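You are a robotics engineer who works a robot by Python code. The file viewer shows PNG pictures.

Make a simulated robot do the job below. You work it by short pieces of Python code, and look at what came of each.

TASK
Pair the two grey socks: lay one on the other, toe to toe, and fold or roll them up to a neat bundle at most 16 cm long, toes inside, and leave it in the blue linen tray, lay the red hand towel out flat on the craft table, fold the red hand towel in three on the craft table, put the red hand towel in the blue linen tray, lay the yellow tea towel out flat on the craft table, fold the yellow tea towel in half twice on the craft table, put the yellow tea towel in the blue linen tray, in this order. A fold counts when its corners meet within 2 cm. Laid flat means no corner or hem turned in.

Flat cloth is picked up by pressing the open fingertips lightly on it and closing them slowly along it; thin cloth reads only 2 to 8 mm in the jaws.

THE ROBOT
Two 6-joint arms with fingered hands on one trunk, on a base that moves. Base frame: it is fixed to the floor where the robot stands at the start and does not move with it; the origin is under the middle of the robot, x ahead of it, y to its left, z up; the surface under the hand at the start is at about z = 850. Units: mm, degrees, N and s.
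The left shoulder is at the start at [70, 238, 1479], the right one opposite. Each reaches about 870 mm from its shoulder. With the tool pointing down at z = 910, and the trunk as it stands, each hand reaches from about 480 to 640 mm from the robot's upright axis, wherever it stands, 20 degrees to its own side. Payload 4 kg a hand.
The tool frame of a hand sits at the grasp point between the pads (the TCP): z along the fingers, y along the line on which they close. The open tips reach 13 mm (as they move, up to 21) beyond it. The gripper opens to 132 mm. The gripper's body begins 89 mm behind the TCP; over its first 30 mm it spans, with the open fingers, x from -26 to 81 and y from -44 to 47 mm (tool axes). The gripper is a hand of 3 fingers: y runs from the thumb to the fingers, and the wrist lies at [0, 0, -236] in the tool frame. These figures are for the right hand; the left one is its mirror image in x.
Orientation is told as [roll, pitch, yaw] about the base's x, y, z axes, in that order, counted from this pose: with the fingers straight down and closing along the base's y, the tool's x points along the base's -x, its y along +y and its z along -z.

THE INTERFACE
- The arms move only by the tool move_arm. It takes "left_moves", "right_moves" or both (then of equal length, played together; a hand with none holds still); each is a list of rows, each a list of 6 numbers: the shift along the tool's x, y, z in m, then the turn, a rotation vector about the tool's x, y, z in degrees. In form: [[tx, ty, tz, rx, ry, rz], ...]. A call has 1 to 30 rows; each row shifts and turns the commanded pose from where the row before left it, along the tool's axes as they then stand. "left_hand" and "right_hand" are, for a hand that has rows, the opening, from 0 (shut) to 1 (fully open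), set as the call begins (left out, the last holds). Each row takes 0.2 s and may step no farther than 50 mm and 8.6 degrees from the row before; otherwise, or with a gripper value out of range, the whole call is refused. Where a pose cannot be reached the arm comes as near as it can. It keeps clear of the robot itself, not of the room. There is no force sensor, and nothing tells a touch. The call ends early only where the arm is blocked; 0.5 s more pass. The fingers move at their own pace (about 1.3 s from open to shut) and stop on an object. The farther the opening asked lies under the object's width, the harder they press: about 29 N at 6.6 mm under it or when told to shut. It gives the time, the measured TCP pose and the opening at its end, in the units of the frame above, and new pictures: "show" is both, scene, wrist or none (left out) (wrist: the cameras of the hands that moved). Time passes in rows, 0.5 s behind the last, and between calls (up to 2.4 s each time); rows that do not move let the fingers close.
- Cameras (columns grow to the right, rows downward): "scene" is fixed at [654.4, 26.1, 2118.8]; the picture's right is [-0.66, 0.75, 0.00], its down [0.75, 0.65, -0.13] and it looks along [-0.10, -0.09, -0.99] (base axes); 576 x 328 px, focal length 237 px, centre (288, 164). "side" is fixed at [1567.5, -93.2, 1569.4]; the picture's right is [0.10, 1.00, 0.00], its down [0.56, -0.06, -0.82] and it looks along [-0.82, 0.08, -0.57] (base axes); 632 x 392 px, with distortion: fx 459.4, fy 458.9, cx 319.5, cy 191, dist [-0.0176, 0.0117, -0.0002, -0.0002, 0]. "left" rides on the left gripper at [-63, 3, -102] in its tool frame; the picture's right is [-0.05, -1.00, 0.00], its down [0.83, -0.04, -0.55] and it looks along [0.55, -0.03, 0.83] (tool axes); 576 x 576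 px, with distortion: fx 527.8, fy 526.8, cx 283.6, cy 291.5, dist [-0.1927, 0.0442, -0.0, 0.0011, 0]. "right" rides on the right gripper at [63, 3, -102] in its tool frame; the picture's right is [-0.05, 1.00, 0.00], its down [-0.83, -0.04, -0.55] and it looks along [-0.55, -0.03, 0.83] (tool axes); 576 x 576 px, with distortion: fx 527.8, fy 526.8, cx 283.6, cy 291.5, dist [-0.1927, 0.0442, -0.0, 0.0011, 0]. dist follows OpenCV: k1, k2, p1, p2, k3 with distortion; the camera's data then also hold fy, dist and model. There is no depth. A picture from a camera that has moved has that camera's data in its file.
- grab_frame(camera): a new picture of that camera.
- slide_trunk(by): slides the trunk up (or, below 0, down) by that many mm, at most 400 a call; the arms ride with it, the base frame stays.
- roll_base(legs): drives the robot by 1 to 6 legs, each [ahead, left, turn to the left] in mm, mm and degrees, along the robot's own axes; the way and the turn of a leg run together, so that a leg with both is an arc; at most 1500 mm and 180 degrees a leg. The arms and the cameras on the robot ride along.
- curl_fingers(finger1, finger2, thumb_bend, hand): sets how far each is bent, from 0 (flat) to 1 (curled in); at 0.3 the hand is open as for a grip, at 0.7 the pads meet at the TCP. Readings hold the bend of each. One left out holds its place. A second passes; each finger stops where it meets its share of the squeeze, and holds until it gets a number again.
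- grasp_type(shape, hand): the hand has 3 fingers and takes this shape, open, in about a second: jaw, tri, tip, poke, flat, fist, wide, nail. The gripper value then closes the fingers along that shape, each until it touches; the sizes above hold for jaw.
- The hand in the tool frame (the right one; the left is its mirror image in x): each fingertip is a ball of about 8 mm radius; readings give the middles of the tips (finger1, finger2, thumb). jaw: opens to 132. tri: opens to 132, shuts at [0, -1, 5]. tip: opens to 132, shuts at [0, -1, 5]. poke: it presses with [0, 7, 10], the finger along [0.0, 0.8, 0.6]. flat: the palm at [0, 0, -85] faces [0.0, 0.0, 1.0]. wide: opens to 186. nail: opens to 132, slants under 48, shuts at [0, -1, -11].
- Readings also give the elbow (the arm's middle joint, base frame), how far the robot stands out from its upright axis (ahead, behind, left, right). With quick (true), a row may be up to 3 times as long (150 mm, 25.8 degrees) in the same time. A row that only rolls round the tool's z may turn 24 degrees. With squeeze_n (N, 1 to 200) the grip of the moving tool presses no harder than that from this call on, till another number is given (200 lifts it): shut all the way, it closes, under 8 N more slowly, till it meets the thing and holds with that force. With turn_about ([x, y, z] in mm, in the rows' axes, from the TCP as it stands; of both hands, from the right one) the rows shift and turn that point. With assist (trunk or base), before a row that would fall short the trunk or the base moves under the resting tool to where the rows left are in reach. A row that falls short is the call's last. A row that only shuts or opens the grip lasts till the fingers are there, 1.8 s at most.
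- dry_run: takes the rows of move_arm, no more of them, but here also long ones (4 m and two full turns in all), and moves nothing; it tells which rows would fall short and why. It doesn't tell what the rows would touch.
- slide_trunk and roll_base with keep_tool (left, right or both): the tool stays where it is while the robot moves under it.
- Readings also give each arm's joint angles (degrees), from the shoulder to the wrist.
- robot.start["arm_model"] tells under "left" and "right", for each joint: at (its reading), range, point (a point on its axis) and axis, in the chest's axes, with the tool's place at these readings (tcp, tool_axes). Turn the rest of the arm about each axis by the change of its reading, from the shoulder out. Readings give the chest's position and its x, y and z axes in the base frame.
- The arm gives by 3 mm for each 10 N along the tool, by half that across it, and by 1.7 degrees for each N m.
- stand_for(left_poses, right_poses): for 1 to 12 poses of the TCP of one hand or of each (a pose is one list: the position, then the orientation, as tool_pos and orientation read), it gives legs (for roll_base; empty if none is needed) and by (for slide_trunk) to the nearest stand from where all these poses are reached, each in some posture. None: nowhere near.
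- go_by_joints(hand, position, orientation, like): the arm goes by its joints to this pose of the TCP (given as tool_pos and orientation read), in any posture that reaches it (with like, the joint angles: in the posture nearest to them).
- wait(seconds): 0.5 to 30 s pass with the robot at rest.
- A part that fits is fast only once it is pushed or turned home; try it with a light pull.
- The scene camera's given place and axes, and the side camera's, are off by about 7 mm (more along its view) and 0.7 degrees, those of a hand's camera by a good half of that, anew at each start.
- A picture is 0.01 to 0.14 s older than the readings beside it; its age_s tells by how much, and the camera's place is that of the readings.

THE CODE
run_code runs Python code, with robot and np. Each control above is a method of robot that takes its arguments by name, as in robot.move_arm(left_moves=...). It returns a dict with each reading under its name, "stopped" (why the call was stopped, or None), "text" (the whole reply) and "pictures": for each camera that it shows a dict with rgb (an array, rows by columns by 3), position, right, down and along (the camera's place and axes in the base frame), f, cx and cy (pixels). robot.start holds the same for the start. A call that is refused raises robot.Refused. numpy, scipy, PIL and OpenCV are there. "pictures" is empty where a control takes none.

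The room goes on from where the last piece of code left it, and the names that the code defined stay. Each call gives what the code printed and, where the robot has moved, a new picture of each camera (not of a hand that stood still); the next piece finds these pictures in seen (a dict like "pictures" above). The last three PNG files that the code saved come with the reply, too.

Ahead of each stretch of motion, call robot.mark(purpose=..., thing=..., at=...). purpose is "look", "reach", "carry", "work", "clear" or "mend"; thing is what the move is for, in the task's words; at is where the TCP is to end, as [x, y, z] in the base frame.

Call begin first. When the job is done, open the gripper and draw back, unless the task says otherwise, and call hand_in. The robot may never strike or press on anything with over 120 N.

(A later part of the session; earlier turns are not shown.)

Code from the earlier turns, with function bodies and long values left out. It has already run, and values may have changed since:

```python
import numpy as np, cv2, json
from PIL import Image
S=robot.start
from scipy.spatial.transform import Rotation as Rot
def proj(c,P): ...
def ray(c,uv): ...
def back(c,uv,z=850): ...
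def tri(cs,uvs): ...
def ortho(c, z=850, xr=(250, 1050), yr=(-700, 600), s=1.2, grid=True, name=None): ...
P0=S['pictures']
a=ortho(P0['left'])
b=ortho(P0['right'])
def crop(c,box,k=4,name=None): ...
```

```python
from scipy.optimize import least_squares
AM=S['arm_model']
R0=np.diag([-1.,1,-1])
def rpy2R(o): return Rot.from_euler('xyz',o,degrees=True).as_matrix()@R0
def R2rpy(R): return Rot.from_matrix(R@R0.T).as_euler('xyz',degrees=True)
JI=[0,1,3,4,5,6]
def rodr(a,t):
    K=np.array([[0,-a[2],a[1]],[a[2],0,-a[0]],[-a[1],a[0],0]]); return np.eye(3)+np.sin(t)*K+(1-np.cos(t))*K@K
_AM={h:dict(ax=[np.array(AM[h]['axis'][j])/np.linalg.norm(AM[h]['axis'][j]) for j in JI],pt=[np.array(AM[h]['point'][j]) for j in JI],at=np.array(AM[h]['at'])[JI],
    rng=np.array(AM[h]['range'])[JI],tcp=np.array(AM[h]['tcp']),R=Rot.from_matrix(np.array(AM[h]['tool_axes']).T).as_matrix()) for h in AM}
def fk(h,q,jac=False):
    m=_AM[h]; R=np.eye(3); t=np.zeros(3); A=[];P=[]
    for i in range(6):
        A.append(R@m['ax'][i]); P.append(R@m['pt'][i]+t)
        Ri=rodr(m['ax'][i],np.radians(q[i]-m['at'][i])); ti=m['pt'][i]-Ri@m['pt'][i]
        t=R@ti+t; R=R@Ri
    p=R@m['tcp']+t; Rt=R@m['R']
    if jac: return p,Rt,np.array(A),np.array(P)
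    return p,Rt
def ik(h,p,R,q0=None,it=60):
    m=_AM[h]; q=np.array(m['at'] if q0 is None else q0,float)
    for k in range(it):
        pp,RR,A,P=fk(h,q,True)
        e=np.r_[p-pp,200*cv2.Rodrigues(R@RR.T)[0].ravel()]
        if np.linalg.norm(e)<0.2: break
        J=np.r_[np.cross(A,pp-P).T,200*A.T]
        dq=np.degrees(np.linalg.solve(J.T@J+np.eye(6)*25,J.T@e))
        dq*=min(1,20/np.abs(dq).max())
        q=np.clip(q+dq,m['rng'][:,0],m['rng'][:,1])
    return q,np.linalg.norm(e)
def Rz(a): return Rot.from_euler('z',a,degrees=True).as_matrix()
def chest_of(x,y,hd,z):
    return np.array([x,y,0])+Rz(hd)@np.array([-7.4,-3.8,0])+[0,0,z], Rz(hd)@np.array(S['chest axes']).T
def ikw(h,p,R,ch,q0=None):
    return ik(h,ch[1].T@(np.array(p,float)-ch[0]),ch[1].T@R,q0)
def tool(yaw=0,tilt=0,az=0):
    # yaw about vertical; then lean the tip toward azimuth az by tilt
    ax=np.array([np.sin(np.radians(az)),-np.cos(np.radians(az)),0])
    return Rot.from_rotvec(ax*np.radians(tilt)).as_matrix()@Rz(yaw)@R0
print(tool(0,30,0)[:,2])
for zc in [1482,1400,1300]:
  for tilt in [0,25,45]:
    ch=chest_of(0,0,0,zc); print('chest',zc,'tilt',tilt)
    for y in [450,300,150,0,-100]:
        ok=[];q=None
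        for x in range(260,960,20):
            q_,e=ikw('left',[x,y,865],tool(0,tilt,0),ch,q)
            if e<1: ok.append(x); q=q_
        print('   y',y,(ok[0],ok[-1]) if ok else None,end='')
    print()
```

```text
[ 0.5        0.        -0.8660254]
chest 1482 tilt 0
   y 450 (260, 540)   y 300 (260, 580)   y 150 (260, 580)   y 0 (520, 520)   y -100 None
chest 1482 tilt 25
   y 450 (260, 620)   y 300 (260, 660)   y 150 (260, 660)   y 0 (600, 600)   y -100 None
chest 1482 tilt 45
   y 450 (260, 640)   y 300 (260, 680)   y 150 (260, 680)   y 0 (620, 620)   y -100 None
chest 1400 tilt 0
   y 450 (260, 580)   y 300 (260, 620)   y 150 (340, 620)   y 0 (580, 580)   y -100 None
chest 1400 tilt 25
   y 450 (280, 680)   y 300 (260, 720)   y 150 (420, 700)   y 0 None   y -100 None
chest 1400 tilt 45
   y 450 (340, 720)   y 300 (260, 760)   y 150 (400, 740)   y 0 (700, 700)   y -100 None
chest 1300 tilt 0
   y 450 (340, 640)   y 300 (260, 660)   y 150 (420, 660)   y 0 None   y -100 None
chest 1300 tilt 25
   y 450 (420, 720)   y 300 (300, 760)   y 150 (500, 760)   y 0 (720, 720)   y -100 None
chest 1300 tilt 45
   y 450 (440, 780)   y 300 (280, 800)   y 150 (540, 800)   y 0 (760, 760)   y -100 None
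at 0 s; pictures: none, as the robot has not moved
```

```python
TH=12.07; U=np.array([np.cos(np.radians(TH)),np.sin(np.radians(TH)),0]); V=np.array([-U[1],U[0],0]); U0=378.
def T(u,v,z=0): return U*(u+U0)+V*v+np.array([0,0,z])
def toT(p):
    p=np.asarray(p,float)
    if p.shape[-1]==2: p=np.concatenate([p,np.zeros(p.shape[:-1]+(1,))],-1)
    return np.stack([p@U-U0,p@V,p[...,2]],-1)
def toolT(a=0,tilt=0,az=0):
    # a: direction (deg, table frame, 0 = away from robot) of the tool's y (thumb->fingers); tilt: tip leans toward az
    return tool(TH+a-90,tilt,TH+az)
last=dict(S); CMD={h:(np.array(S[h+'_tool_pos']),rpy2R(S[h+'_orientation'])) for h in ['left','right']}
PICS=[]
def upd(r):
    for k,v in r.items(): last[k]=v
    for k,v in r.get('pictures',{}).items(): PICS.append((k,v,{a:b for a,b in r.items() if a!='pictures'}))
    if r.get('stopped'): print('STOPPED:',r['stopped'])
    return r
def meas(h): return np.array(last[h+'_tool_pos']),rpy2R(last[h+'_orientation'])
def sync(hs=('left','right')):
    for h in hs: CMD[h]=meas(h)
def chest(): return np.array(last['chest position']),np.array(last['chest axes']).T
def qnow(h): return np.array(last[h+'_joint angles'])[JI]
def status(hs=('left','right')):
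    for h in hs:
        p,R=meas(h); print(h,'T',toT(p).round(1),'meas-cmd',(p-CMD[h][0]).round(1),'rot err %.1f'%np.degrees(Rot.from_matrix(R@CMD[h][1].T).magnitude()),'open',last[h+'_opening'],'q',qnow(h).round(0))
    b=last['robot x, y, heading']; print('base T',toT(b[:2]).round(0)[:2],'hd %.1f'%(b[2]-TH),'chest z',last['chest position'][2],'t',last['clock'])
def tips(h):
    p,R=meas(h); return np.array(last[h+'_fingertips'])@R.T+p
def interp(ways,starts,step=35,ang=7.5):
    # ways: {hand:[(p,R),...]} equal length -> dense poses
    hs=list(ways); out={h:[] for h in hs}; cur=dict(starts)
    for i in range(len(ways[hs[0]])):
        st=step[i] if hasattr(step,'__len__') else step
        n=1
        for h in hs:
            p,R=ways[h][i][:2]
            n=max(n,int(np.ceil(np.linalg.norm(p-cur[h][0])/st-1e-6)),int(np.ceil(np.degrees(Rot.from_matrix(R@cur[h][1].T).magnitude())/ang-1e-6)))
        for h in hs:
            p,R=ways[h][i][:2]; p0,Ra=cur[h]; rv=Rot.from_matrix(R@Ra.T).as_rotvec()
            for k in range(1,n+1): out[h].append((p0+(p-p0)*k/n,Rot.from_rotvec(rv*k/n).as_matrix()@Ra))
            cur[h]=(np.array(p,float),R)
    return out
def rows_of(poses,start):
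    rows=[];p0,Ra=start
    for p,R in poses:
        rows.append([float(x) for x in np.r_[Ra.T@(p-p0)/1000,Rot.from_matrix(Ra.T@R).as_rotvec(degrees=True)]]); p0,Ra=p,R
    return rows
def check(dense,ch=None,q0=None,verbose=True):
    ch=ch or chest(); ok=True
    for h,poses in dense.items():
        q=qnow(h) if q0 is None else q0[h]; bad=[];Q=[]
        for i,(p,R) in enumerate(poses):
            q,e=ikw(h,p,R,ch,q); Q.append(q)
            if e>1: bad.append((i,round(e)))
        Q=np.array(Q); ok&=not bad
        if verbose: print(h,len(poses),'rows; bad',bad,'qmin',Q.min(0).round(0),'qmax',Q.max(0).round(0))
    return ok
def go(left=None,right=None,lh=None,rh=None,step=35,ang=7.5,show=None,dry=False,force=False,**kw):
    ways={h:w for h,w in (('left',left),('right',right)) if w is not None}
    d=interp(ways,CMD,step,ang)
    if dry:
        check(d); n=len(next(iter(d.values())))
        if n<=30: print(robot.dry_run(**{h+'_moves':rows_of(d[h],CMD[h]) for h in d})['text'][:700])
        return d
    if not force and not check(d,verbose=False):
        check(d); raise RuntimeError('model says out of reach')
    n=len(next(iter(d.values())))
    for a in range(0,n,30):
        args={h+'_moves':rows_of(d[h][a:a+30],CMD[h]) for h in d}
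        if lh is not None: args['left_hand']=float(lh)
        if rh is not None: args['right_hand']=float(rh)
        if show and a+30>=n: args['show']=show
        r=upd(robot.move_arm(**args,**kw))
        for h in d: CMD[h]=d[h][a:a+30][-1]
        if r.get('stopped'):
            print(r['text'][:600]); sync(list(d)); raise RuntimeError('stopped')
    return r
def base_to(u,v,hd=0,**kw):
    b=last['robot x, y, heading']; d=T(u,v)-np.array([b[0],b[1],0]); dt=TH+hd-b[2]
    l=Rz(-(b[2]+dt/2))@d; 
    if abs(dt)>0.1: l=l*(np.radians(dt)/2)/np.sin(np.radians(dt)/2)
    r=upd(robot.roll_base(legs=[[float(l[0]),float(l[1]),float(dt)]],**kw)); sync(); return r
def trunk(by,**kw):
    r=upd(robot.slide_trunk(by=float(by),**kw)); sync(); return r
def chT(u,v,hd,z):
    p=T(u,v); return chest_of(p[0],p[1],TH+hd,z)
def snap(*cams):
    out={}
    for c in cams:
        r=robot.grab_frame(camera=c); out[c]=r['pictures'][c]
    return out
def mark(purpose,thing,at): robot.mark(purpose=purpose,thing=thing,at=[float(x) for x in at])
def orthoT(c,z=850,ur=(-80,680),vr=(-780,400),s=1.3,grid=True,name=None,pts=None):
    W=int((vr[1]-vr[0])*s);H=int((ur[1]-ur[0])*s)
    Vv,Uu=np.meshgrid(vr[1]-np.arange(W)/s,ur[1]-np.arange(H)/s)
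    P=(Uu.ravel()[:,None]+U0)*U+Vv.ravel()[:,None]*V+[0,0,z]
    uv=np.nan_to_num(proj(c,P).reshape(H,W,2),nan=-100).astype(np.float32)
    im=cv2.remap(c['rgb'],uv[...,0],uv[...,1],cv2.INTER_CUBIC)
    if grid:
        g=im.copy(); gs=50 if s<3 else 20
        for x in range(int(np.ceil(ur[0]/gs)*gs),int(ur[1])+1,gs):
            r=int(round((ur[1]-x)*s)); cv2.line(g,(0,r),(W,r),(255,255,255) if x%100 else (0,0,0),1)
        for y in range(int(np.ceil(vr[0]/gs)*gs),int(vr[1])+1,gs):
            q=int(round((vr[1]-y)*s)); cv2.line(g,(q,0),(q,H),(255,255,255) if y%100 else (0,0,0),1)
        im=cv2.addWeighted(im,0.75,g,0.25,0)
        for x in range(int(np.ceil(ur[0]/gs)*gs),int(ur[1])+1,gs):
            r=int(round((ur[1]-x)*s)); cv2.putText(im,str(x),(2,r+4),0,0.42,(0,255,255),1)
        for y in range(int(np.ceil(vr[0]/gs)*gs),int(vr[1])+1,gs):
            q=int(round((vr[1]-y)*s)); cv2.putText(im,str(y),(q-15,12),0,0.42,(0,255,255),1)
    if pts is not None:
        for p in pts: cv2.circle(im,(int(round((vr[1]-p[1])*s)),int(round((ur[1]-p[0])*s))),4,(255,0,255),1)
    if name: Image.fromarray(im).save(name)
    return im
orthoT(P0['side'],z=853,ur=(-60,460),vr=(-340,180),s=2.4,name='a.png')
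for zc in [1482,1440,1400]:
    ch=chT(-290,-85,0,zc)
    for h,u,v,a in [('left',235,90,14),('right',305,-222,14),('left',150,50,-8),('right',100,-260,-8)]:
        print(zc,h,[ (lambda r:(r[0].round(0).tolist(),round(r[1])))(ikw(h,T(u,v,z),toolT(a),ch)) for z in (866,1000)])
```

```text
1482 left [([23.0, -7.0, 54.0, -7.0, -78.0, 18.0], 0), ([21.0, -9.0, 82.0, -9.0, -103.0, 15.0], 0)]
1482 right [([40.0, -9.0, 28.0, -7.0, -68.0, -5.0], 13), ([36.0, -11.0, 58.0, -9.0, -94.0, -8.0], 0)]
1482 left [([6.0, -14.0, 76.0, -14.0, -82.0, -5.0], 0), ([5.0, -21.0, 100.0, -21.0, -105.0, -12.0], 0)]
1482 right [([-4.0, -10.0, 89.0, -10.0, -84.0, 8.0], 0), ([-4.0, -15.0, 112.0, -16.0, -107.0, 2.0], 0)]
1440 left [([21.0, -8.0, 65.0, -7.0, -86.0, 17.0], 0), ([22.0, -10.0, 88.0, -10.0, -110.0, 14.0], 0)]
1440 right [([42.0, -9.0, 31.0, -7.0, -73.0, -6.0], 0), ([36.0, -12.0, 65.0, -10.0, -101.0, -9.0], 0)]
1440 left [([4.0, -16.0, 85.0, -16.0, -90.0, -7.0], 0), ([7.0, -23.0, 106.0, -25.0, -111.0, -15.0], 2)]
1440 right [([-5.0, -11.0, 97.0, -11.0, -92.0, 7.0], 0), ([-2.0, -18.0, 117.0, -19.0, -114.0, -1.0], 0)]
1400 left [([20.0, -8.0, 74.0, -8.0, -94.0, 16.0], 0), ([24.0, -11.0, 92.0, -11.0, -115.0, 14.0], 7)]
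1400 right [([37.0, -10.0, 46.0, -8.0, -84.0, -7.0], 0), ([38.0, -12.0, 70.0, -10.0, -108.0, -9.0], 0)]
1400 left [([4.0, -18.0, 92.0, -18.0, -96.0, -9.0], 0), ([9.0, -23.0, 110.0, -29.0, -115.0, -17.0], 26)]
1400 right [([-5.0, -13.0, 104.0, -13.0, -99.0, 5.0], 0), ([1.0, -20.0, 122.0, -24.0, -115.0, -4.0], 34)]
at 0 s; pictures: a.png
```

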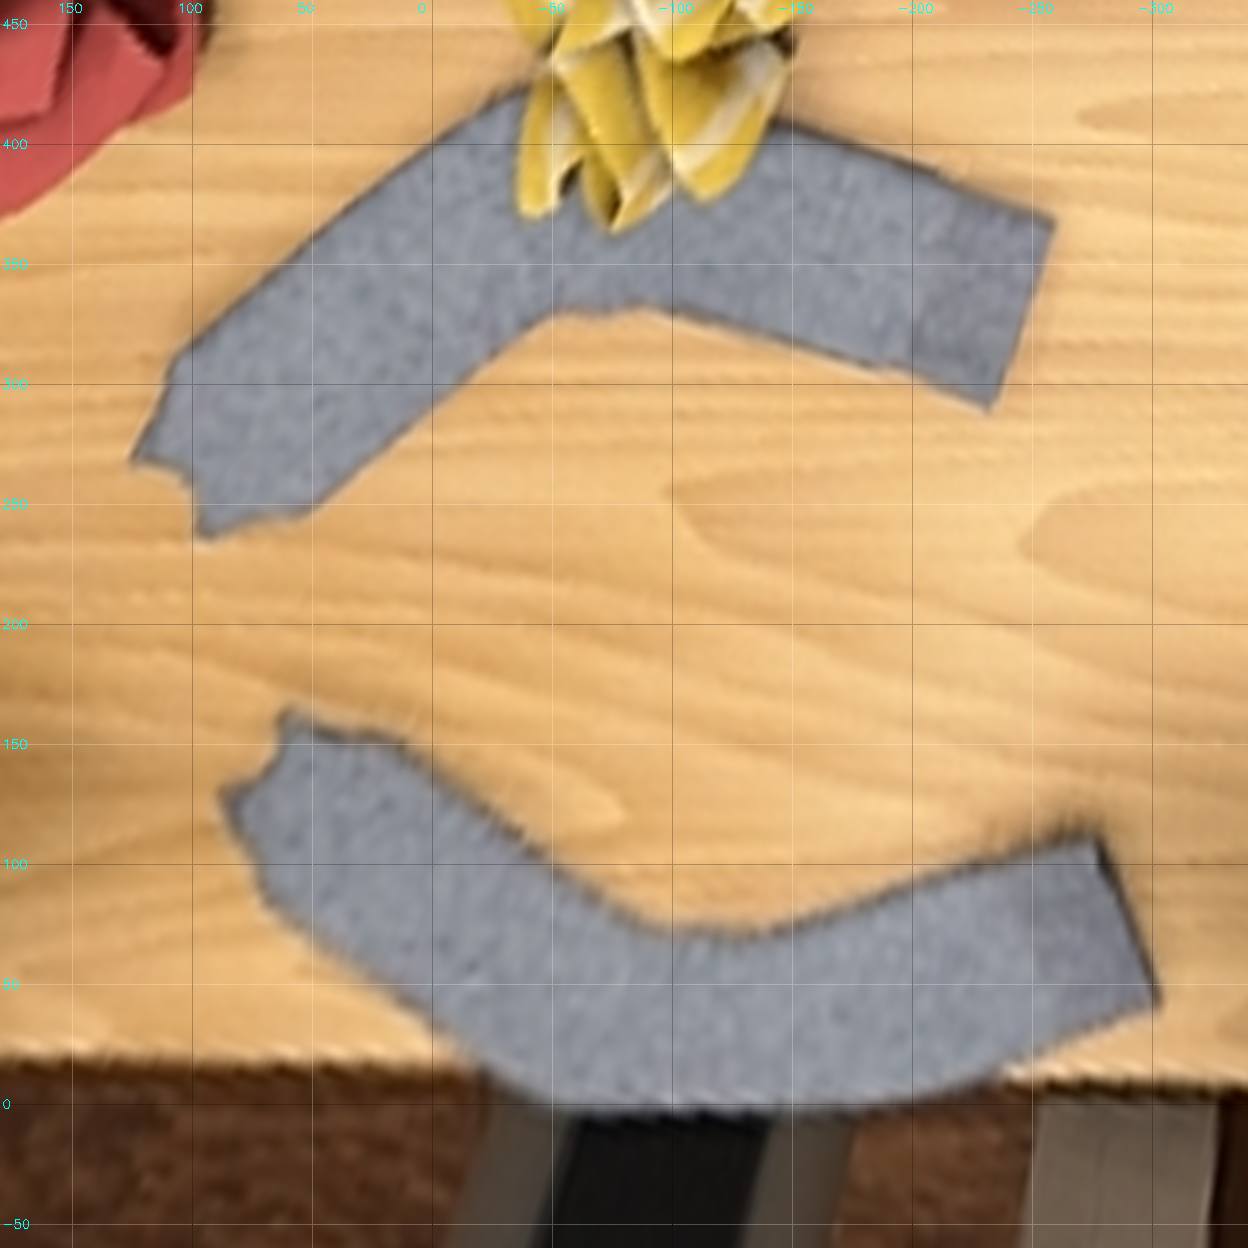

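```python
mark('reach','far grey sock',T(240,85,950))
r=base_to(-288,-90,4); print(r['text'][:900]); status()
```

```text
clock: 1.9
left_tool_pos: [522.0, 282.4, 1052.5]
left_orientation: [0.0, -0.1, 16.3]
left_opening: 131.8
left_shape: jaw
left_bend: [0.3, 0.3, 0.3]
left_fingertips: [[-11.7, 74.6, 5.2], [12.3, 74.3, 5.0], [-0.1, -75.1, 4.1]]
left_joint angles: [16.6, -3.0, 0.0, 98.5, -3.2, -114.8, 89.6]
left_elbow: [232.0, 198.7, 1181.1]
right_tool_pos: [728.8, -117.4, 1101.0]
right_orientation: [0.0, 0.0, 16.2]
right_opening: 131.9
right_shape: jaw
right_bend: [0.3, 0.3, 0.3]
right_fingertips: [[11.9, 74.2, 5.3], [-12.3, 74.7, 4.7], [-0.4, -74.0, 3.7]]
right_joint angles: [34.5, -2.4, 0.0, 80.0, -2.1, -114.3, -89.6]
right_elbow: [437.7, -204.1, 1232.5]
trunk travel left (down, up): [-925.0, 15.0]
robot x, y, heading: [110.8, -62.8, 16.3]
stands out: [619.0, 261.0, 305.0, 307.0]
chest position: [115.6, -65.5, 1482.3]
chest axes: [[0.9603, 0.2788, -0.0037], [-0.2788, 0.9603, 0.0004], [0.0037, 0.0006, 1.0]
left T [ 191.5  167.  1052.5] meas-cmd [0. 0. 0.] rot err 0.0 open 131.8 q [  17.   -3.   98.   -3. -115.   90.]
right T [ 310.1 -267.2 1101. ] meas-cmd [0. 0. 0.] rot err 0.0 open 131.9 q [  34.   -2.   80.   -2. -114.  -90.]
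base T [-283.  -85.] hd 4.2 chest z 1482.3 t 1.9
at 2 s; pictures: scene, right, left, side
```

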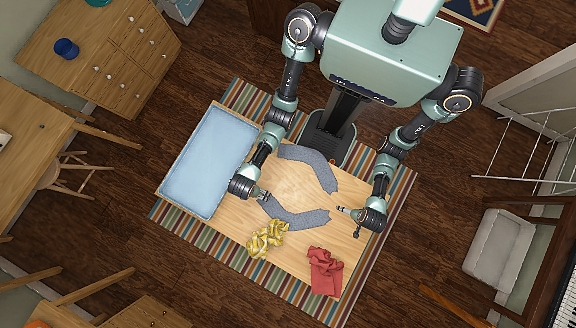

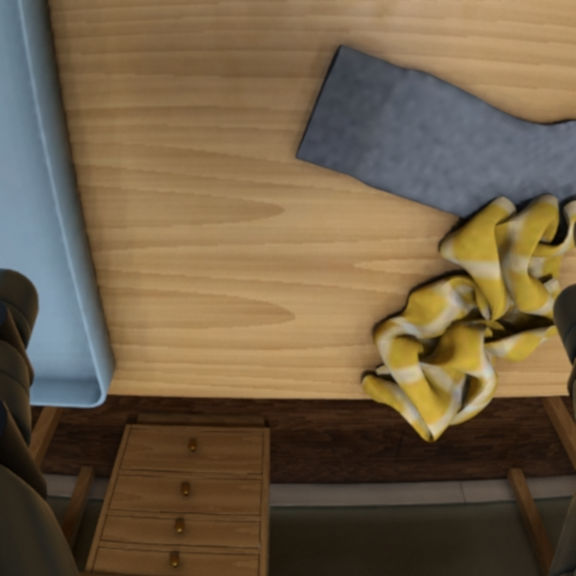

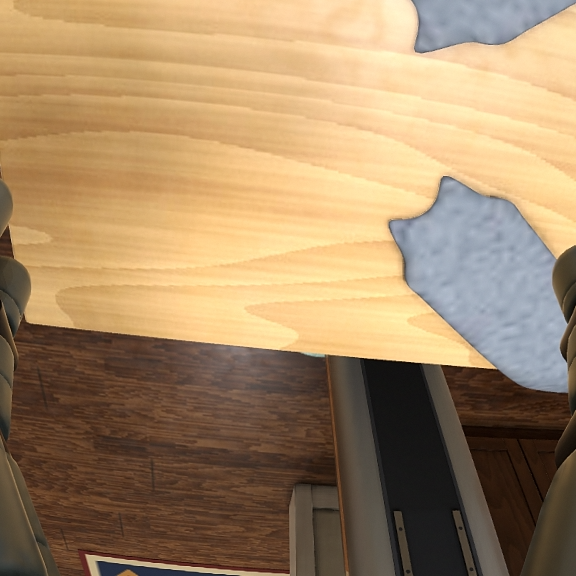

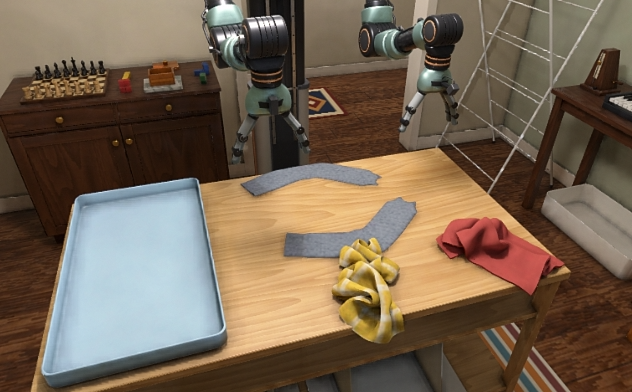

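```python
def keep():
    for k,v in seen.items(): PICS.append((k,v,{a:b for a,b in last.items() if a!='pictures'}))
for k,v in P0.items(): PICS.append((k,v,{a:b for a,b in S.items() if a!='pictures'}))
keep()
pl=T(248,72,915); pr=T(305,-212,915)
mark('reach','far grey sock',pl)
go(left=[(pl,toolT(11))],right=[(pr,toolT(11))],lh=0.4,rh=0.4,ang=8.4)
status(); print(last['left_fingertips'],last['right_fingertips'],last['left_bend'])
```

```text
left T [219.9 116.2 979.8] meas-cmd [-36.7  37.4  64.8] rot err 39.1 open 51.3 q [ 19. -10.  81. -10. -99.  48.]
right T [ 306.7 -235.   989.2] meas-cmd [  6.5 -22.1  74.2] rot err 33.3 open 52.1 q [ 31.  -6.  65.  -5. -96. -38.]
base T [-283.  -85.] hd 4.2 chest z 1483.2 t 4.3
[[-11.7, 33.7, 4.6], [11.4, 34.3, 5.5], [0.0, -34.8, 4.1]] [[11.9, 33.8, 4.8], [-12.0, 34.4, 5.4], [-0.1, -35.3, 3.5]] [0.54, 0.54, 0.55]
at 4 s; pictures: scene, right, left, side
```

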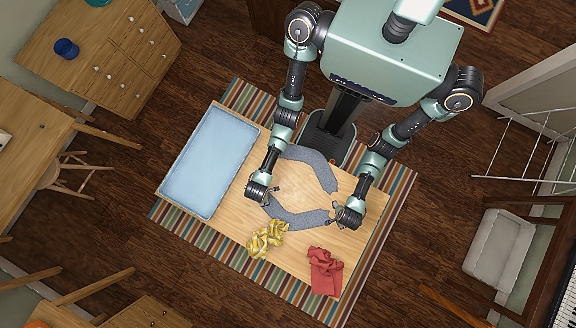

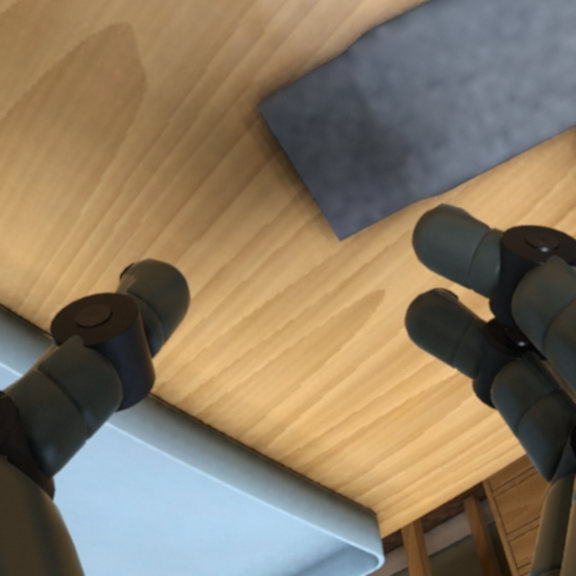

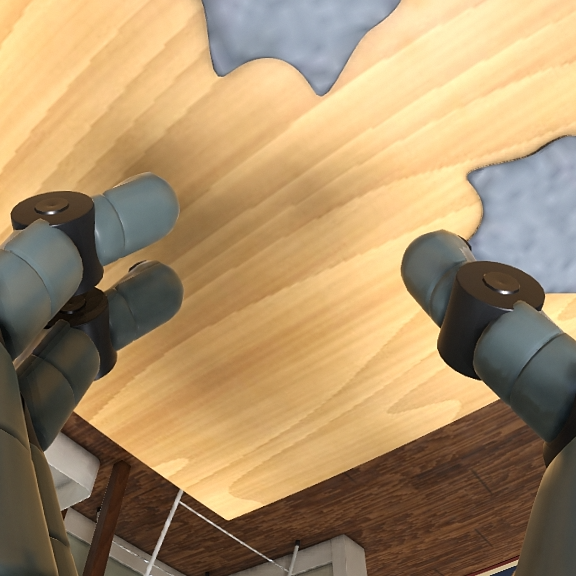

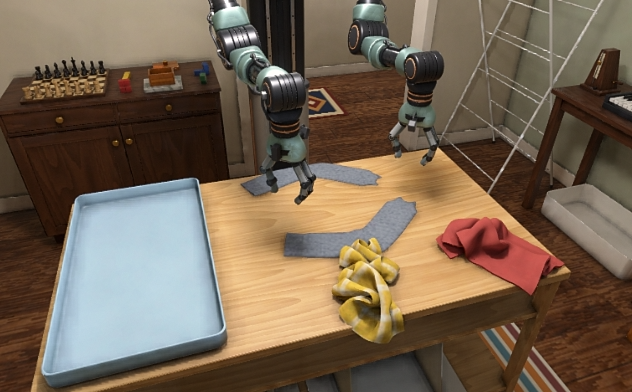

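```python
keep(); print(last['text']); print([k for k in last])
```

```text
clock: 4.3
left_tool_pos: [560.4, 238.7, 979.8]
left_orientation: [0.1, 0.0, -27.8]
left_opening: 51.3
left_shape: jaw
left_bend: [0.54, 0.54, 0.55]
left_fingertips: [[-11.7, 33.7, 4.6], [11.4, 34.3, 5.5], [0.0, -34.8, 4.1]]
left_joint angles: [18.7, -10.0, 0.0, 80.6, -9.8, -99.4, 47.6]
left_elbow: [248.9, 162.2, 1190.4]
left hand out of reach, approached as far as the arm can: row 6 (row 6: the arm would meet the robot's body; short by 13.0 mm and 6.0 degrees)
right_tool_pos: [718.7, -86.6, 989.2]
right_orientation: [0.1, -0.2, -33.6]
right_opening: 52.1
right_shape: jaw
right_bend: [0.54, 0.54, 0.54]
right_fingertips: [[11.9, 33.8, 4.8], [-12.0, 34.4, 5.4], [-0.1, -35.3, 3.5]]
right_joint angles: [30.7, -6.0, 0.0, 65.1, -5.3, -95.6, -37.7]
right_elbow: [417.0, -193.8, 1222.8]
left joints allow a turn about the tool's z of: [220.0, -120.0]
right joints allow a turn about the tool's z of: [210.0, -130.0]
trunk travel left (down, up): [-925.0, 15.0]
robot x, y, heading: [110.7, -62.9, 16.3]
stands out: [644.0, 261.0, 301.0, 298.0]
chest position: [113.6, -65.4, 1483.2]
chest axes: [[0.9603, 0.2789, -0.0027], [-0.2789, 0.9603, 0.0001], [0.0026, 0.0007, 1.0]]
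['stopped', 'text', 'clock', 'left_tool_pos', 'left_orientation', 'left_opening', 'left_shape', 'left_bend', 'left_fingertips', 'left_joint angles', 'left_elbow', 'right_tool_pos', 'right_orientation', 'right_opening', 'right_shape', 'right_bend', 'right_fingertips', 'right_joint angles', 'right_elbow', 'trunk travel left (down, up)', 'robot x, y, heading', 'stands out', 'chest position', 'chest axes', 'pictures', 'arm_model', 'left hand out of reach, approached as far as the arm can', "left joints allow a turn about the tool's z of", "right joints allow a turn about the tool's z of"]
at 4 s; pictures: none, as the robot has not moved
```

```python
sync()
def dry_q(h,q):
    ch=chest(); p,R=fk(h,q); p=ch[1]@p+ch[0]; R=ch[1]@R
    return robot.dry_run(**{h+'_moves':rows_of([(p,R)],CMD[h])})
import time; t=time.time()
r=dry_q('left',[10,-20,80,-20,-90,48]); print(r); print(time.time()-t)
r=dry_q('left',[30,-5,60,-5,-90,48]); print(r)
print(robot.dry_run(left_moves=rows_of([(pl,toolT(11))],CMD['left']))['text'])
```

```text
{'stopped': None, 'text': "left hand would fall short: row 1 (row 1: the arm would meet the robot's body; short by 94.0 mm and 2.0 degrees; no clear posture reaches the last pose from here; it does with the base -71.0 mm ahead and -71.0 to the left; it does with the tool turned by [-15.0, -26.0, 0.0] degrees about the base axes; with assist the robot looks for a place from which the rows are in reach)\nleft fingertips at the last pose, as now bent (base frame): [[565.0, 191.0, 918.0], [544.0, 203.0, 918.0], [521.0, 137.0, 919.0]]", 'left hand would fall short': "row 1 (row 1: the arm would meet the robot's body; short by 94.0 mm and 2.0 degrees; no clear posture reaches the last pose from here; it does with the base -71.0 mm ahead and -71.0 to the left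; it does with the tool turned by [-15.0, -26.0, 0.0] degrees about the base axes; with assist the robot looks for a place from which the rows are in reach)", 'left fingertips at the last pose, as now bent (base frame)': [[565.0, 191.0, 918.0], [544.0, 203.0, 918.0], [521.0, 137.0, 919.0]], 'pictures': {}}
0.4674983024597168
{'stopped': None, 'text': 'every row is in reach\nleft fingertips at the last pose, as now bent (base frame): [[636.0, 313.0, 942.0], [615.0, 324.0, 942.0], [593.0, 257.0, 943.0]]', 'every row is in reach': '', 'left fingertips at the last pose, as now bent (base frame)': [[636.0, 313.0, 942.0], [615.0, 324.0, 942.0], [593.0, 257.0, 943.0]], 'pictures': {}}
left hand would fall short: row 1 (row 1: the arm would meet the robot's body; short by 83.0 mm and 39.0 degrees; no clear posture reaches the last pose from here; it does with the base 0.0 mm ahead and -100.0 to the left; it does with the tool turned by [-14.0, -6.0, 0.0] degrees about the base axes; with assist the robot looks for a place from which the rows are in reach)
left fingertips at the last pose, as now bent (base frame): [[632.0, 205.0, 910.0], [623.0, 227.0, 910.0], [564.0, 189.0, 911.0]]
at 4 s; pictures: scene, side
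```

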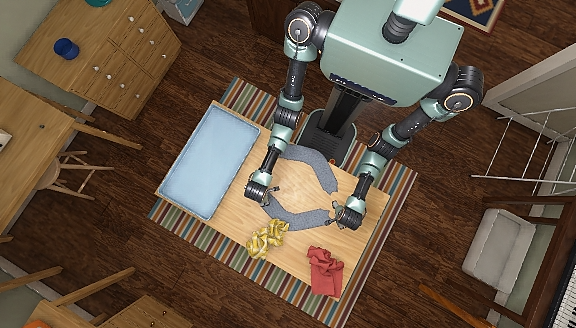

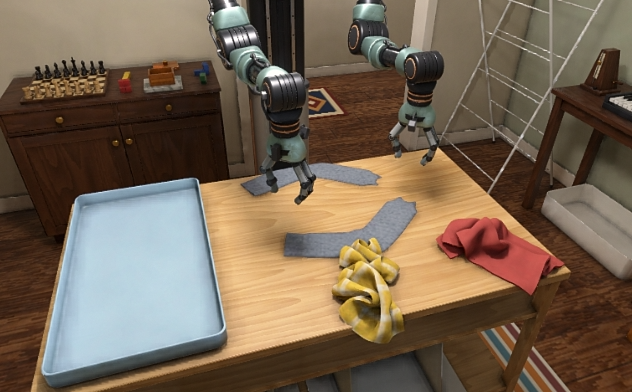

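```python
def dry_qs(h,qs):
    ch=chest(); ps=[]
    for q in qs:
        p,R=fk(h,q); ps.append((ch[1]@p+ch[0],ch[1]@R))
    return robot.dry_run(**{h+'_moves':rows_of(ps,CMD[h])})
t=time.time()
LIM={}
for h,q6 in (('left',48),('right',-38)):
  for q1,q4 in [(-20,100),(-5,90),(10,80),(20,70),(30,60),(40,50),(50,45),(60,40),(75,30)]:
    lo,hi=-23,2
    def ok(q2):
        r=dry_qs(h,[[q1,4,q4,4,-(q1+q4),q6],[q1,q2,q4,q2,-(q1+q4),q6]]); return 'every row is in reach' in r
    for i in range(5):
        m=(lo+hi)/2
        if ok(m): hi=m
        else: lo=m
    LIM[h,q1]=hi
    p,R=fk(h,[q1,hi,q4,hi,-(q1+q4),q6]); print(h,q1,q4,round(hi,1),p.round(0))
print(time.time()-t)
```

```text
left -20 100 -11.3 [ 301.  185. -631.]
left -5 90 -11.3 [ 390.  172. -614.]
left 10 80 -11.3 [ 476.  162. -575.]
left 20 70 -12.1 [ 528.  148. -554.]
left 30 60 -15.2 [ 574.  117. -520.]
left 40 50 -18.3 [ 612.   86. -477.]
left 50 45 -20.7 [ 645.   70. -403.]
left 60 40 -22.2 [ 667.   63. -326.]
left 75 30 2 [ 708.  258. -245.]
right -20 100 -8.9 [ 300. -190. -632.]
right -5 90 -9.7 [ 390. -175. -615.]
right 10 80 -8.9 [ 476. -172. -577.]
right 20 70 -10.5 [ 528. -154. -555.]
right 30 60 -14.4 [ 574. -116. -520.]
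right 40 50 -17.5 [ 613.  -85. -478.]
right 50 45 -19.9 [ 646.  -69. -404.]
right 60 40 -22.2 [ 668.  -55. -326.]
right 75 30 2 [ 708. -249. -243.]
30.49861431121826
at 4 s; pictures: scene, side
```

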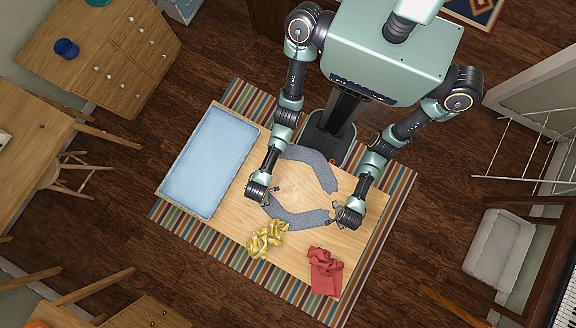

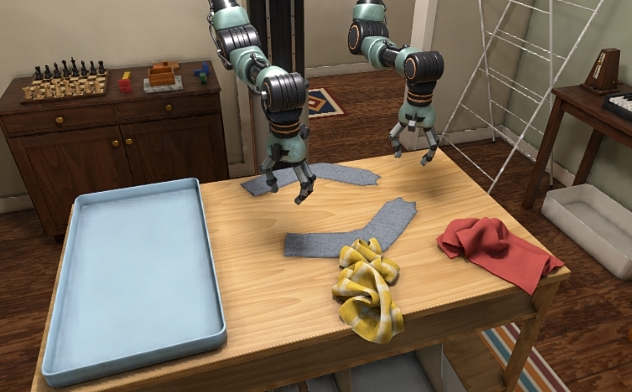

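```python
def q2min(q1): return np.interp(q1,[-60,19,30,40,50,60],[-8.5,-9.3,-13,-16.5,-19,-21])
def check(dense,ch=None,q0=None,verbose=True):
    ch=ch or chest(); ok=True
    for h,poses in dense.items():
        q=qnow(h) if q0 is None else q0[h]; bad=[];Q=[]
        for i,(p,R) in enumerate(poses):
            q,e=ikw(h,p,R,ch,q); Q.append(q)
            if e>1: bad.append((i,round(e)))
            elif q[1]<q2min(q[0]): bad.append((i,'body%.1f'%(q2min(q[0])-q[1])))
        Q=np.array(Q); ok&=not bad
        if verbose: print(h,len(poses),'rows; bad',bad,'qmin',Q.min(0).round(0),'qmax',Q.max(0).round(0))
    return ok
def go(left=None,right=None,lh=None,rh=None,step=35,ang=7.5,show=None,dry=False,force=False,**kw):
    ways={h:w for h,w in (('left',left),('right',right)) if w is not None}
    d=interp(ways,CMD,step,ang); n=len(next(iter(d.values())))
    idx=list(range(n)) if n<=30 else sorted(set(np.linspace(0,n-1,30).round().astype(int)))
    if dry or not force:
        rr=robot.dry_run(**{h+'_moves':rows_of([d[h][i] for i in idx],CMD[h]) for h in d})
        good='every row is in reach' in rr
        if dry or not good:
            check(d); print(rr['text'][:900])
            if dry: return d
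            raise RuntimeError('dry run falls short; nothing moved')
    for a in range(0,n,30):
        args={h+'_moves':rows_of(d[h][a:a+30],CMD[h]) for h in d}
        if lh is not None: args['left_hand']=float(lh)
        if rh is not None: args['right_hand']=float(rh)
        if show and a+30>=n: args['show']=show
        r=upd(robot.move_arm(**args,**kw))
        for h in d: CMD[h]=d[h][a:a+30][-1]
        msgs=[l for l in r['text'].split('\n') if 'reach' in l or 'short' in l or 'block' in l]
        if r.get('stopped') or msgs:
            print(msgs); sync(list(d)); raise RuntimeError('stopped')
    return r
def lastpic(k): return [p for p in PICS if p[0]==k][-1]
def tipsof(rd,h): return np.array(rd[h+'_fingertips'])@rpy2R(rd[h+'_orientation']).T+np.array(rd[h+'_tool_pos'])
def overlay(c,pts,k=2,rad=8,box=None):
    im=cv2.resize(c['rgb'],None,fx=k,fy=k,interpolation=cv2.INTER_CUBIC)
    for p in pts:
        uv=proj(c,p)[0]
        if np.isnan(uv).any(): continue
        rr=rad*c['f']/((p-c['position'])@c['along'])
        cv2.circle(im,(int((uv[0]+.5)*k*16),int((uv[1]+.5)*k*16)),int(rr*k*16),(255,0,0),1,cv2.LINE_AA,4)
    if box: im=im[box[1]*k:box[3]*k,box[0]*k:box[2]*k]
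    return im
ims=[]
for h in ['left','right']:
    _,c,rd=lastpic(h); ims.append(overlay(c,tipsof(rd,h),3,box=(80,140,520,400))); print(proj(c,tipsof(rd,h)))
Image.fromarray(np.vstack(ims)).save('a.png')
_,c,rd=lastpic('side'); pts=np.r_[tipsof(rd,'left'),tipsof(rd,'right')]; print(proj(c,pts))
Image.fromarray(overlay(c,pts,8,box=(250,130,450,220))).save('b.png')
```

```text
[[142.22343394 214.4005686 ]
 [149.14079531 297.31177712]
 [436.83664853 273.87431154]]
[[430.51868279 213.6672796 ]
 [423.15721963 299.47972452]
 [134.78514036 275.64081097]]
[[420.49879701 158.00773476]
 [422.54346488 154.15993196]
 [395.41940842 150.76251815]
 [300.6758095  193.47709333]
 [295.48413531 199.24771969]
 [271.56370733 187.55156992]]
at 4 s; pictures: a.png, b.png
```

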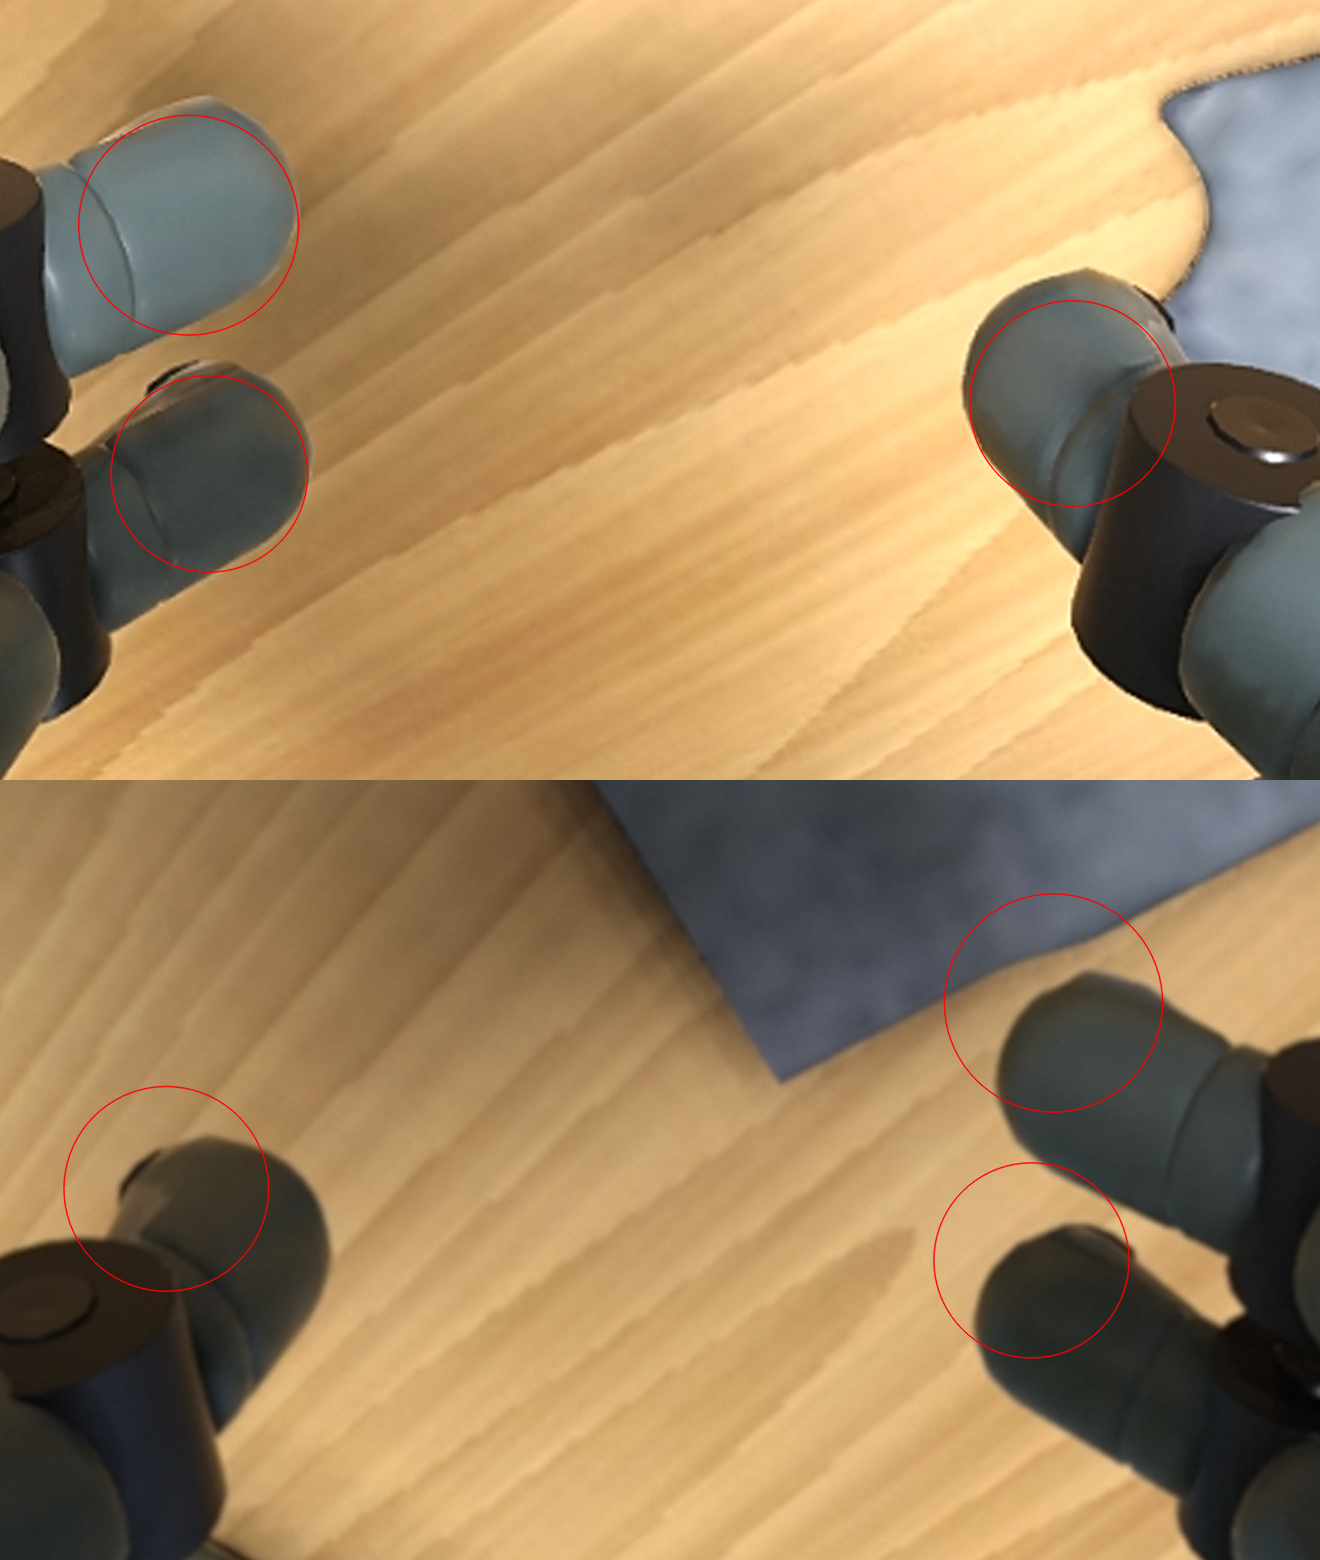

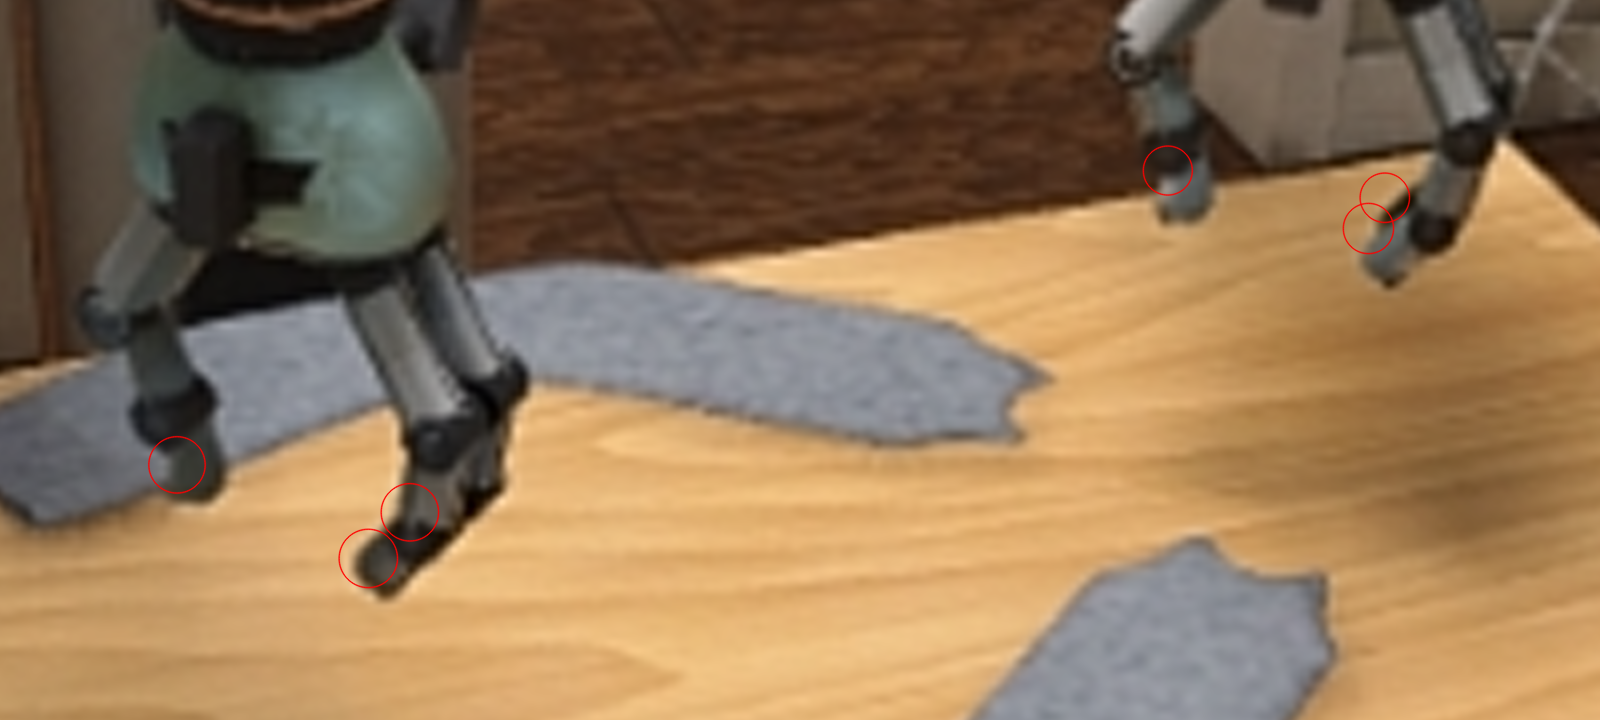

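```python
from scipy import ndimage as ndi
CAL={k:np.zeros(6) for k in ['left','right','side','scene']}; ZT=850.
def fix(k,c,cal=None):
    d=(CAL if cal is None else cal)[k]; A=np.stack([c['right'],c['down'],c['along']],1)
    uu,_,vt=np.linalg.svd(A); A=uu@vt
    B=A@cv2.Rodrigues(np.radians(d[3:]))[0]; o=dict(c)
    o['position']=c['position']+A@d[:3]; o['right'],o['down'],o['along']=B.T
    return o
def woodmaps(k,c,s=1.0):
    c=fix(k,c); ur=(-10,610);vr=(-420,360)
    im=orthoT(c,ZT,ur,vr,s,grid=False).astype(np.float32)
    R_,G_,B_=im[...,0],im[...,1],im[...,2]
    m=(R_>95)&(R_>G_*1.02)&(G_>B_*1.08)&(G_>R_*0.66)&(B_>R_*0.36)
    m[:22]=False;m[-22:]=False;m[:,:22]=False;m[:,-15:]=False
    m=ndi.binary_erosion(m,iterations=5)
    g=np.log(B_+G_+10); w=m.astype(np.float32)
    f=lambda sg: cv2.GaussianBlur(g*w,(0,0),sg)/(cv2.GaussianBlur(w,(0,0),sg)+1e-6)
    return (f(1.6)-f(8)).astype(np.float32)*w,m
def matches(pics,rad=12):
    M=[woodmaps(k,c) for k,c in pics]; out=[]; hp=28
    for i in range(len(pics)):
        for j in range(i+1,len(pics)):
            both=M[i][1]&M[j][1]
            for r in range(hp+rad,620-hp-rad,36):
                for q in range(hp+rad,780-hp-rad,36):
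                    if both[r-hp-4:r+hp+4,q-hp-4:q+hp+4].mean()<0.99: continue
                    n=cv2.matchTemplate(M[j][0][r-hp-rad:r+hp+rad,q-hp-rad:q+hp+rad],M[i][0][r-hp:r+hp,q-hp:q+hp],cv2.TM_CCOEFF_NORMED)
                    a,b=np.unravel_index(n.argmax(),n.shape)
                    if n[a,b]<0.75 or min(a,b)<1 or max(a,b)>2*rad-1: continue
                    H=-np.array([[n[a+1,b]+n[a-1,b]-2*n[a,b],(n[a+1,b+1]+n[a-1,b-1]-n[a+1,b-1]-n[a-1,b+1])/4],[0,n[a,b+1]+n[a,b-1]-2*n[a,b]]]);H[1,0]=H[0,1]
                    e,E=np.linalg.eigh(H)
                    if e[0]<=0: continue
                    dd=np.clip(np.linalg.solve(H,[(n[a+1,b]-n[a-1,b])/2,(n[a,b+1]-n[a,b-1])/2]),-1,1)
                    Wt=E@np.diag(np.sqrt(np.maximum(e-0.003,0)/0.06))@E.T
                    pi=T(610-r,360-q,ZT); pj=T(610-r-(a-rad+dd[0]),360-q-(b-rad+dd[1]),ZT)
                    out.append((i,j,proj(fix(*pics[i]),pi)[0],proj(fix(*pics[j]),pj)[0],Wt))
    return out
TIPOBS=[]
for h,obs in (('left',[(142.2,211),(149.5,294.5),(436,269)]),('right',[(447.8,239.7),(437,320),(154.8,296.3)])):
    _,c,rd=lastpic(h); TIPOBS.append((h,c,tipsof(rd,h),np.array(obs),3.))
_,c,rd=lastpic('side'); pts=np.r_[tipsof(rd,'left'),tipsof(rd,'right')]
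TIPOBS.append(('side',c,pts[[0,2,4,5]],np.array([(423,161.1),(397.7,153.9),(297,200.3),(273.8,188.8)]),0.7))
FEAT=[] # manual: list of (z offset,[(k,c,uv,sig)])
def calibrate(pics,rad=12,zfix=None):
    global CAL,ZT
    ms=matches(pics,rad); print('matches',len(ms))
    I=np.array([m[0] for m in ms]);J=np.array([m[1] for m in ms]);A=np.array([m[2] for m in ms]);B=np.array([m[3] for m in ms]);W=np.array([m[4] for m in ms])
    ks=list(CAL)
    def res(x):
        cal={k:x[6*i:6*i+6] for i,k in enumerate(ks)}; z=x[-1]
        PA=np.zeros((len(ms),3));PB=PA.copy()
        for n,(k,c) in enumerate(pics):
            cc=fix(k,c,cal)
            if (I==n).any(): PA[I==n]=back(cc,A[I==n],z)
            if (J==n).any(): PB[J==n]=back(cc,B[J==n],z)
        d=np.stack([(PA-PB)@U,(PA-PB)@V],1); r=[np.einsum('nij,nj->ni',W,d).ravel()/1.5]
        for k,c,p,o,sg in TIPOBS: r.append((proj(fix(k,c,cal),p)-o).ravel()/sg)
        for dz,ob in FEAT:
            ps=np.array([back(fix(k,c,cal),uv,z+dz)[0] for k,c,uv,sg in ob]); w=np.array([1/o[3] for o in ob])
            mean=(ps*w[:,None]**2).sum(0)/(w**2).sum(); r.append(((ps-mean)[:,:2]*w[:,None]).ravel())
        for k in ks: r.append(cal[k]/(np.array([4,4,4,.4,.4,.4]) if k in('left','right') else np.array([7,7,10,.7,.7,.7])))
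        r.append([(z-850)/10 if zfix is None else (z-zfix)/0.3])
        return np.concatenate(r)
    s=least_squares(res,np.r_[np.concatenate([CAL[k] for k in ks]),ZT],loss='soft_l1',diff_step=None,x_scale=1)
    CAL={k:s.x[6*i:6*i+6] for i,k in enumerate(ks)}; ZT=s.x[-1]
    print({k:v.round(2) for k,v in CAL.items()},ZT,'median res',np.median(np.abs(s.fun[:2*len(ms)]))*1.5)
# sharp sock features seen in the start pictures
CAL['right']=np.array([-4.,-5,0,0,0,0]); CAL['left']=np.array([0,1.,0,0,0,0])
hp=[(k,c) for k,c,_ in PICS if k in('left','right')]
pics=hp+[('side',P0['side']),('scene',P0['scene'])]
print(len(pics))
for it in range(3): calibrate(pics,12 if it<2 else 6)
```

```text
8
matches 233
{'left': array([-0.25,  0.35, -0.36, -0.26,  0.14,  0.11]), 'right': array([-4.41, -5.41, -2.76,  0.05,  0.1 ,  0.27]), 'side': array([ 2.88,  2.31, -6.28,  0.34, -0.37, -0.63]), 'scene': array([-1.07, -1.93, -0.62,  0.51, -0.29, -0.29])} 850.2482975341367 median res 0.09658698881352046
matches 335
{'left': array([-0.17,  0.22, -0.72, -0.29,  0.12, -0.05]), 'right': array([-4.43, -5.52, -2.75,  0.03,  0.12,  0.21]), 'side': array([ 3.2 ,  1.92, -7.12,  0.33, -0.38, -0.68]), 'scene': array([ 1.44, -1.81, -0.41,  0.52, -0.41, -0.32])} 850.1533879881583 median res 0.08065015575219636
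matches 309
{'left': array([-0.15,  0.48, -0.52, -0.2 ,  0.12,  0.04]), 'right': array([-4.49, -5.44, -2.57,  0.04,  0.13,  0.22]), 'side': array([ 2.87,  1.78, -7.4 ,  0.31, -0.37, -0.67]), 'scene': array([ 0.71, -1.16, -0.67,  0.55, -0.39, -0.31])} 850.0492755333358 median res 0.08384054568973696
at 4 s; pictures: none, as the robot has not moved
```

```python
def C(k,c=None): return fix(k,c if c is not None else lastpic(k)[1])
def mosaic(cams,z,ur,vr,s,name=None,pts=None,cols=None):
    ims=[orthoT(c,z,ur,vr,s,pts=pts) for c in cams]
    im=np.hstack(ims) if cols is None else np.vstack([np.hstack(ims[i:i+cols]) for i in range(0,len(ims),cols)])
    if name: Image.fromarray(im).save(name)
    return im
mosaic([C('side',P0['side']),C('scene',P0['scene']),C(*hp[2]) if hp[2][0]=='left' else C(*hp[3]),C(*hp[3]) if hp[2][0]=='left' else C(*hp[2])],854,(-50,440),(-340,180),1.7,'a.png',cols=2)
orthoT(C('scene',P0['scene']),850,name='b.png');
```

```text
at 4 s; pictures: a.png, b.png
```

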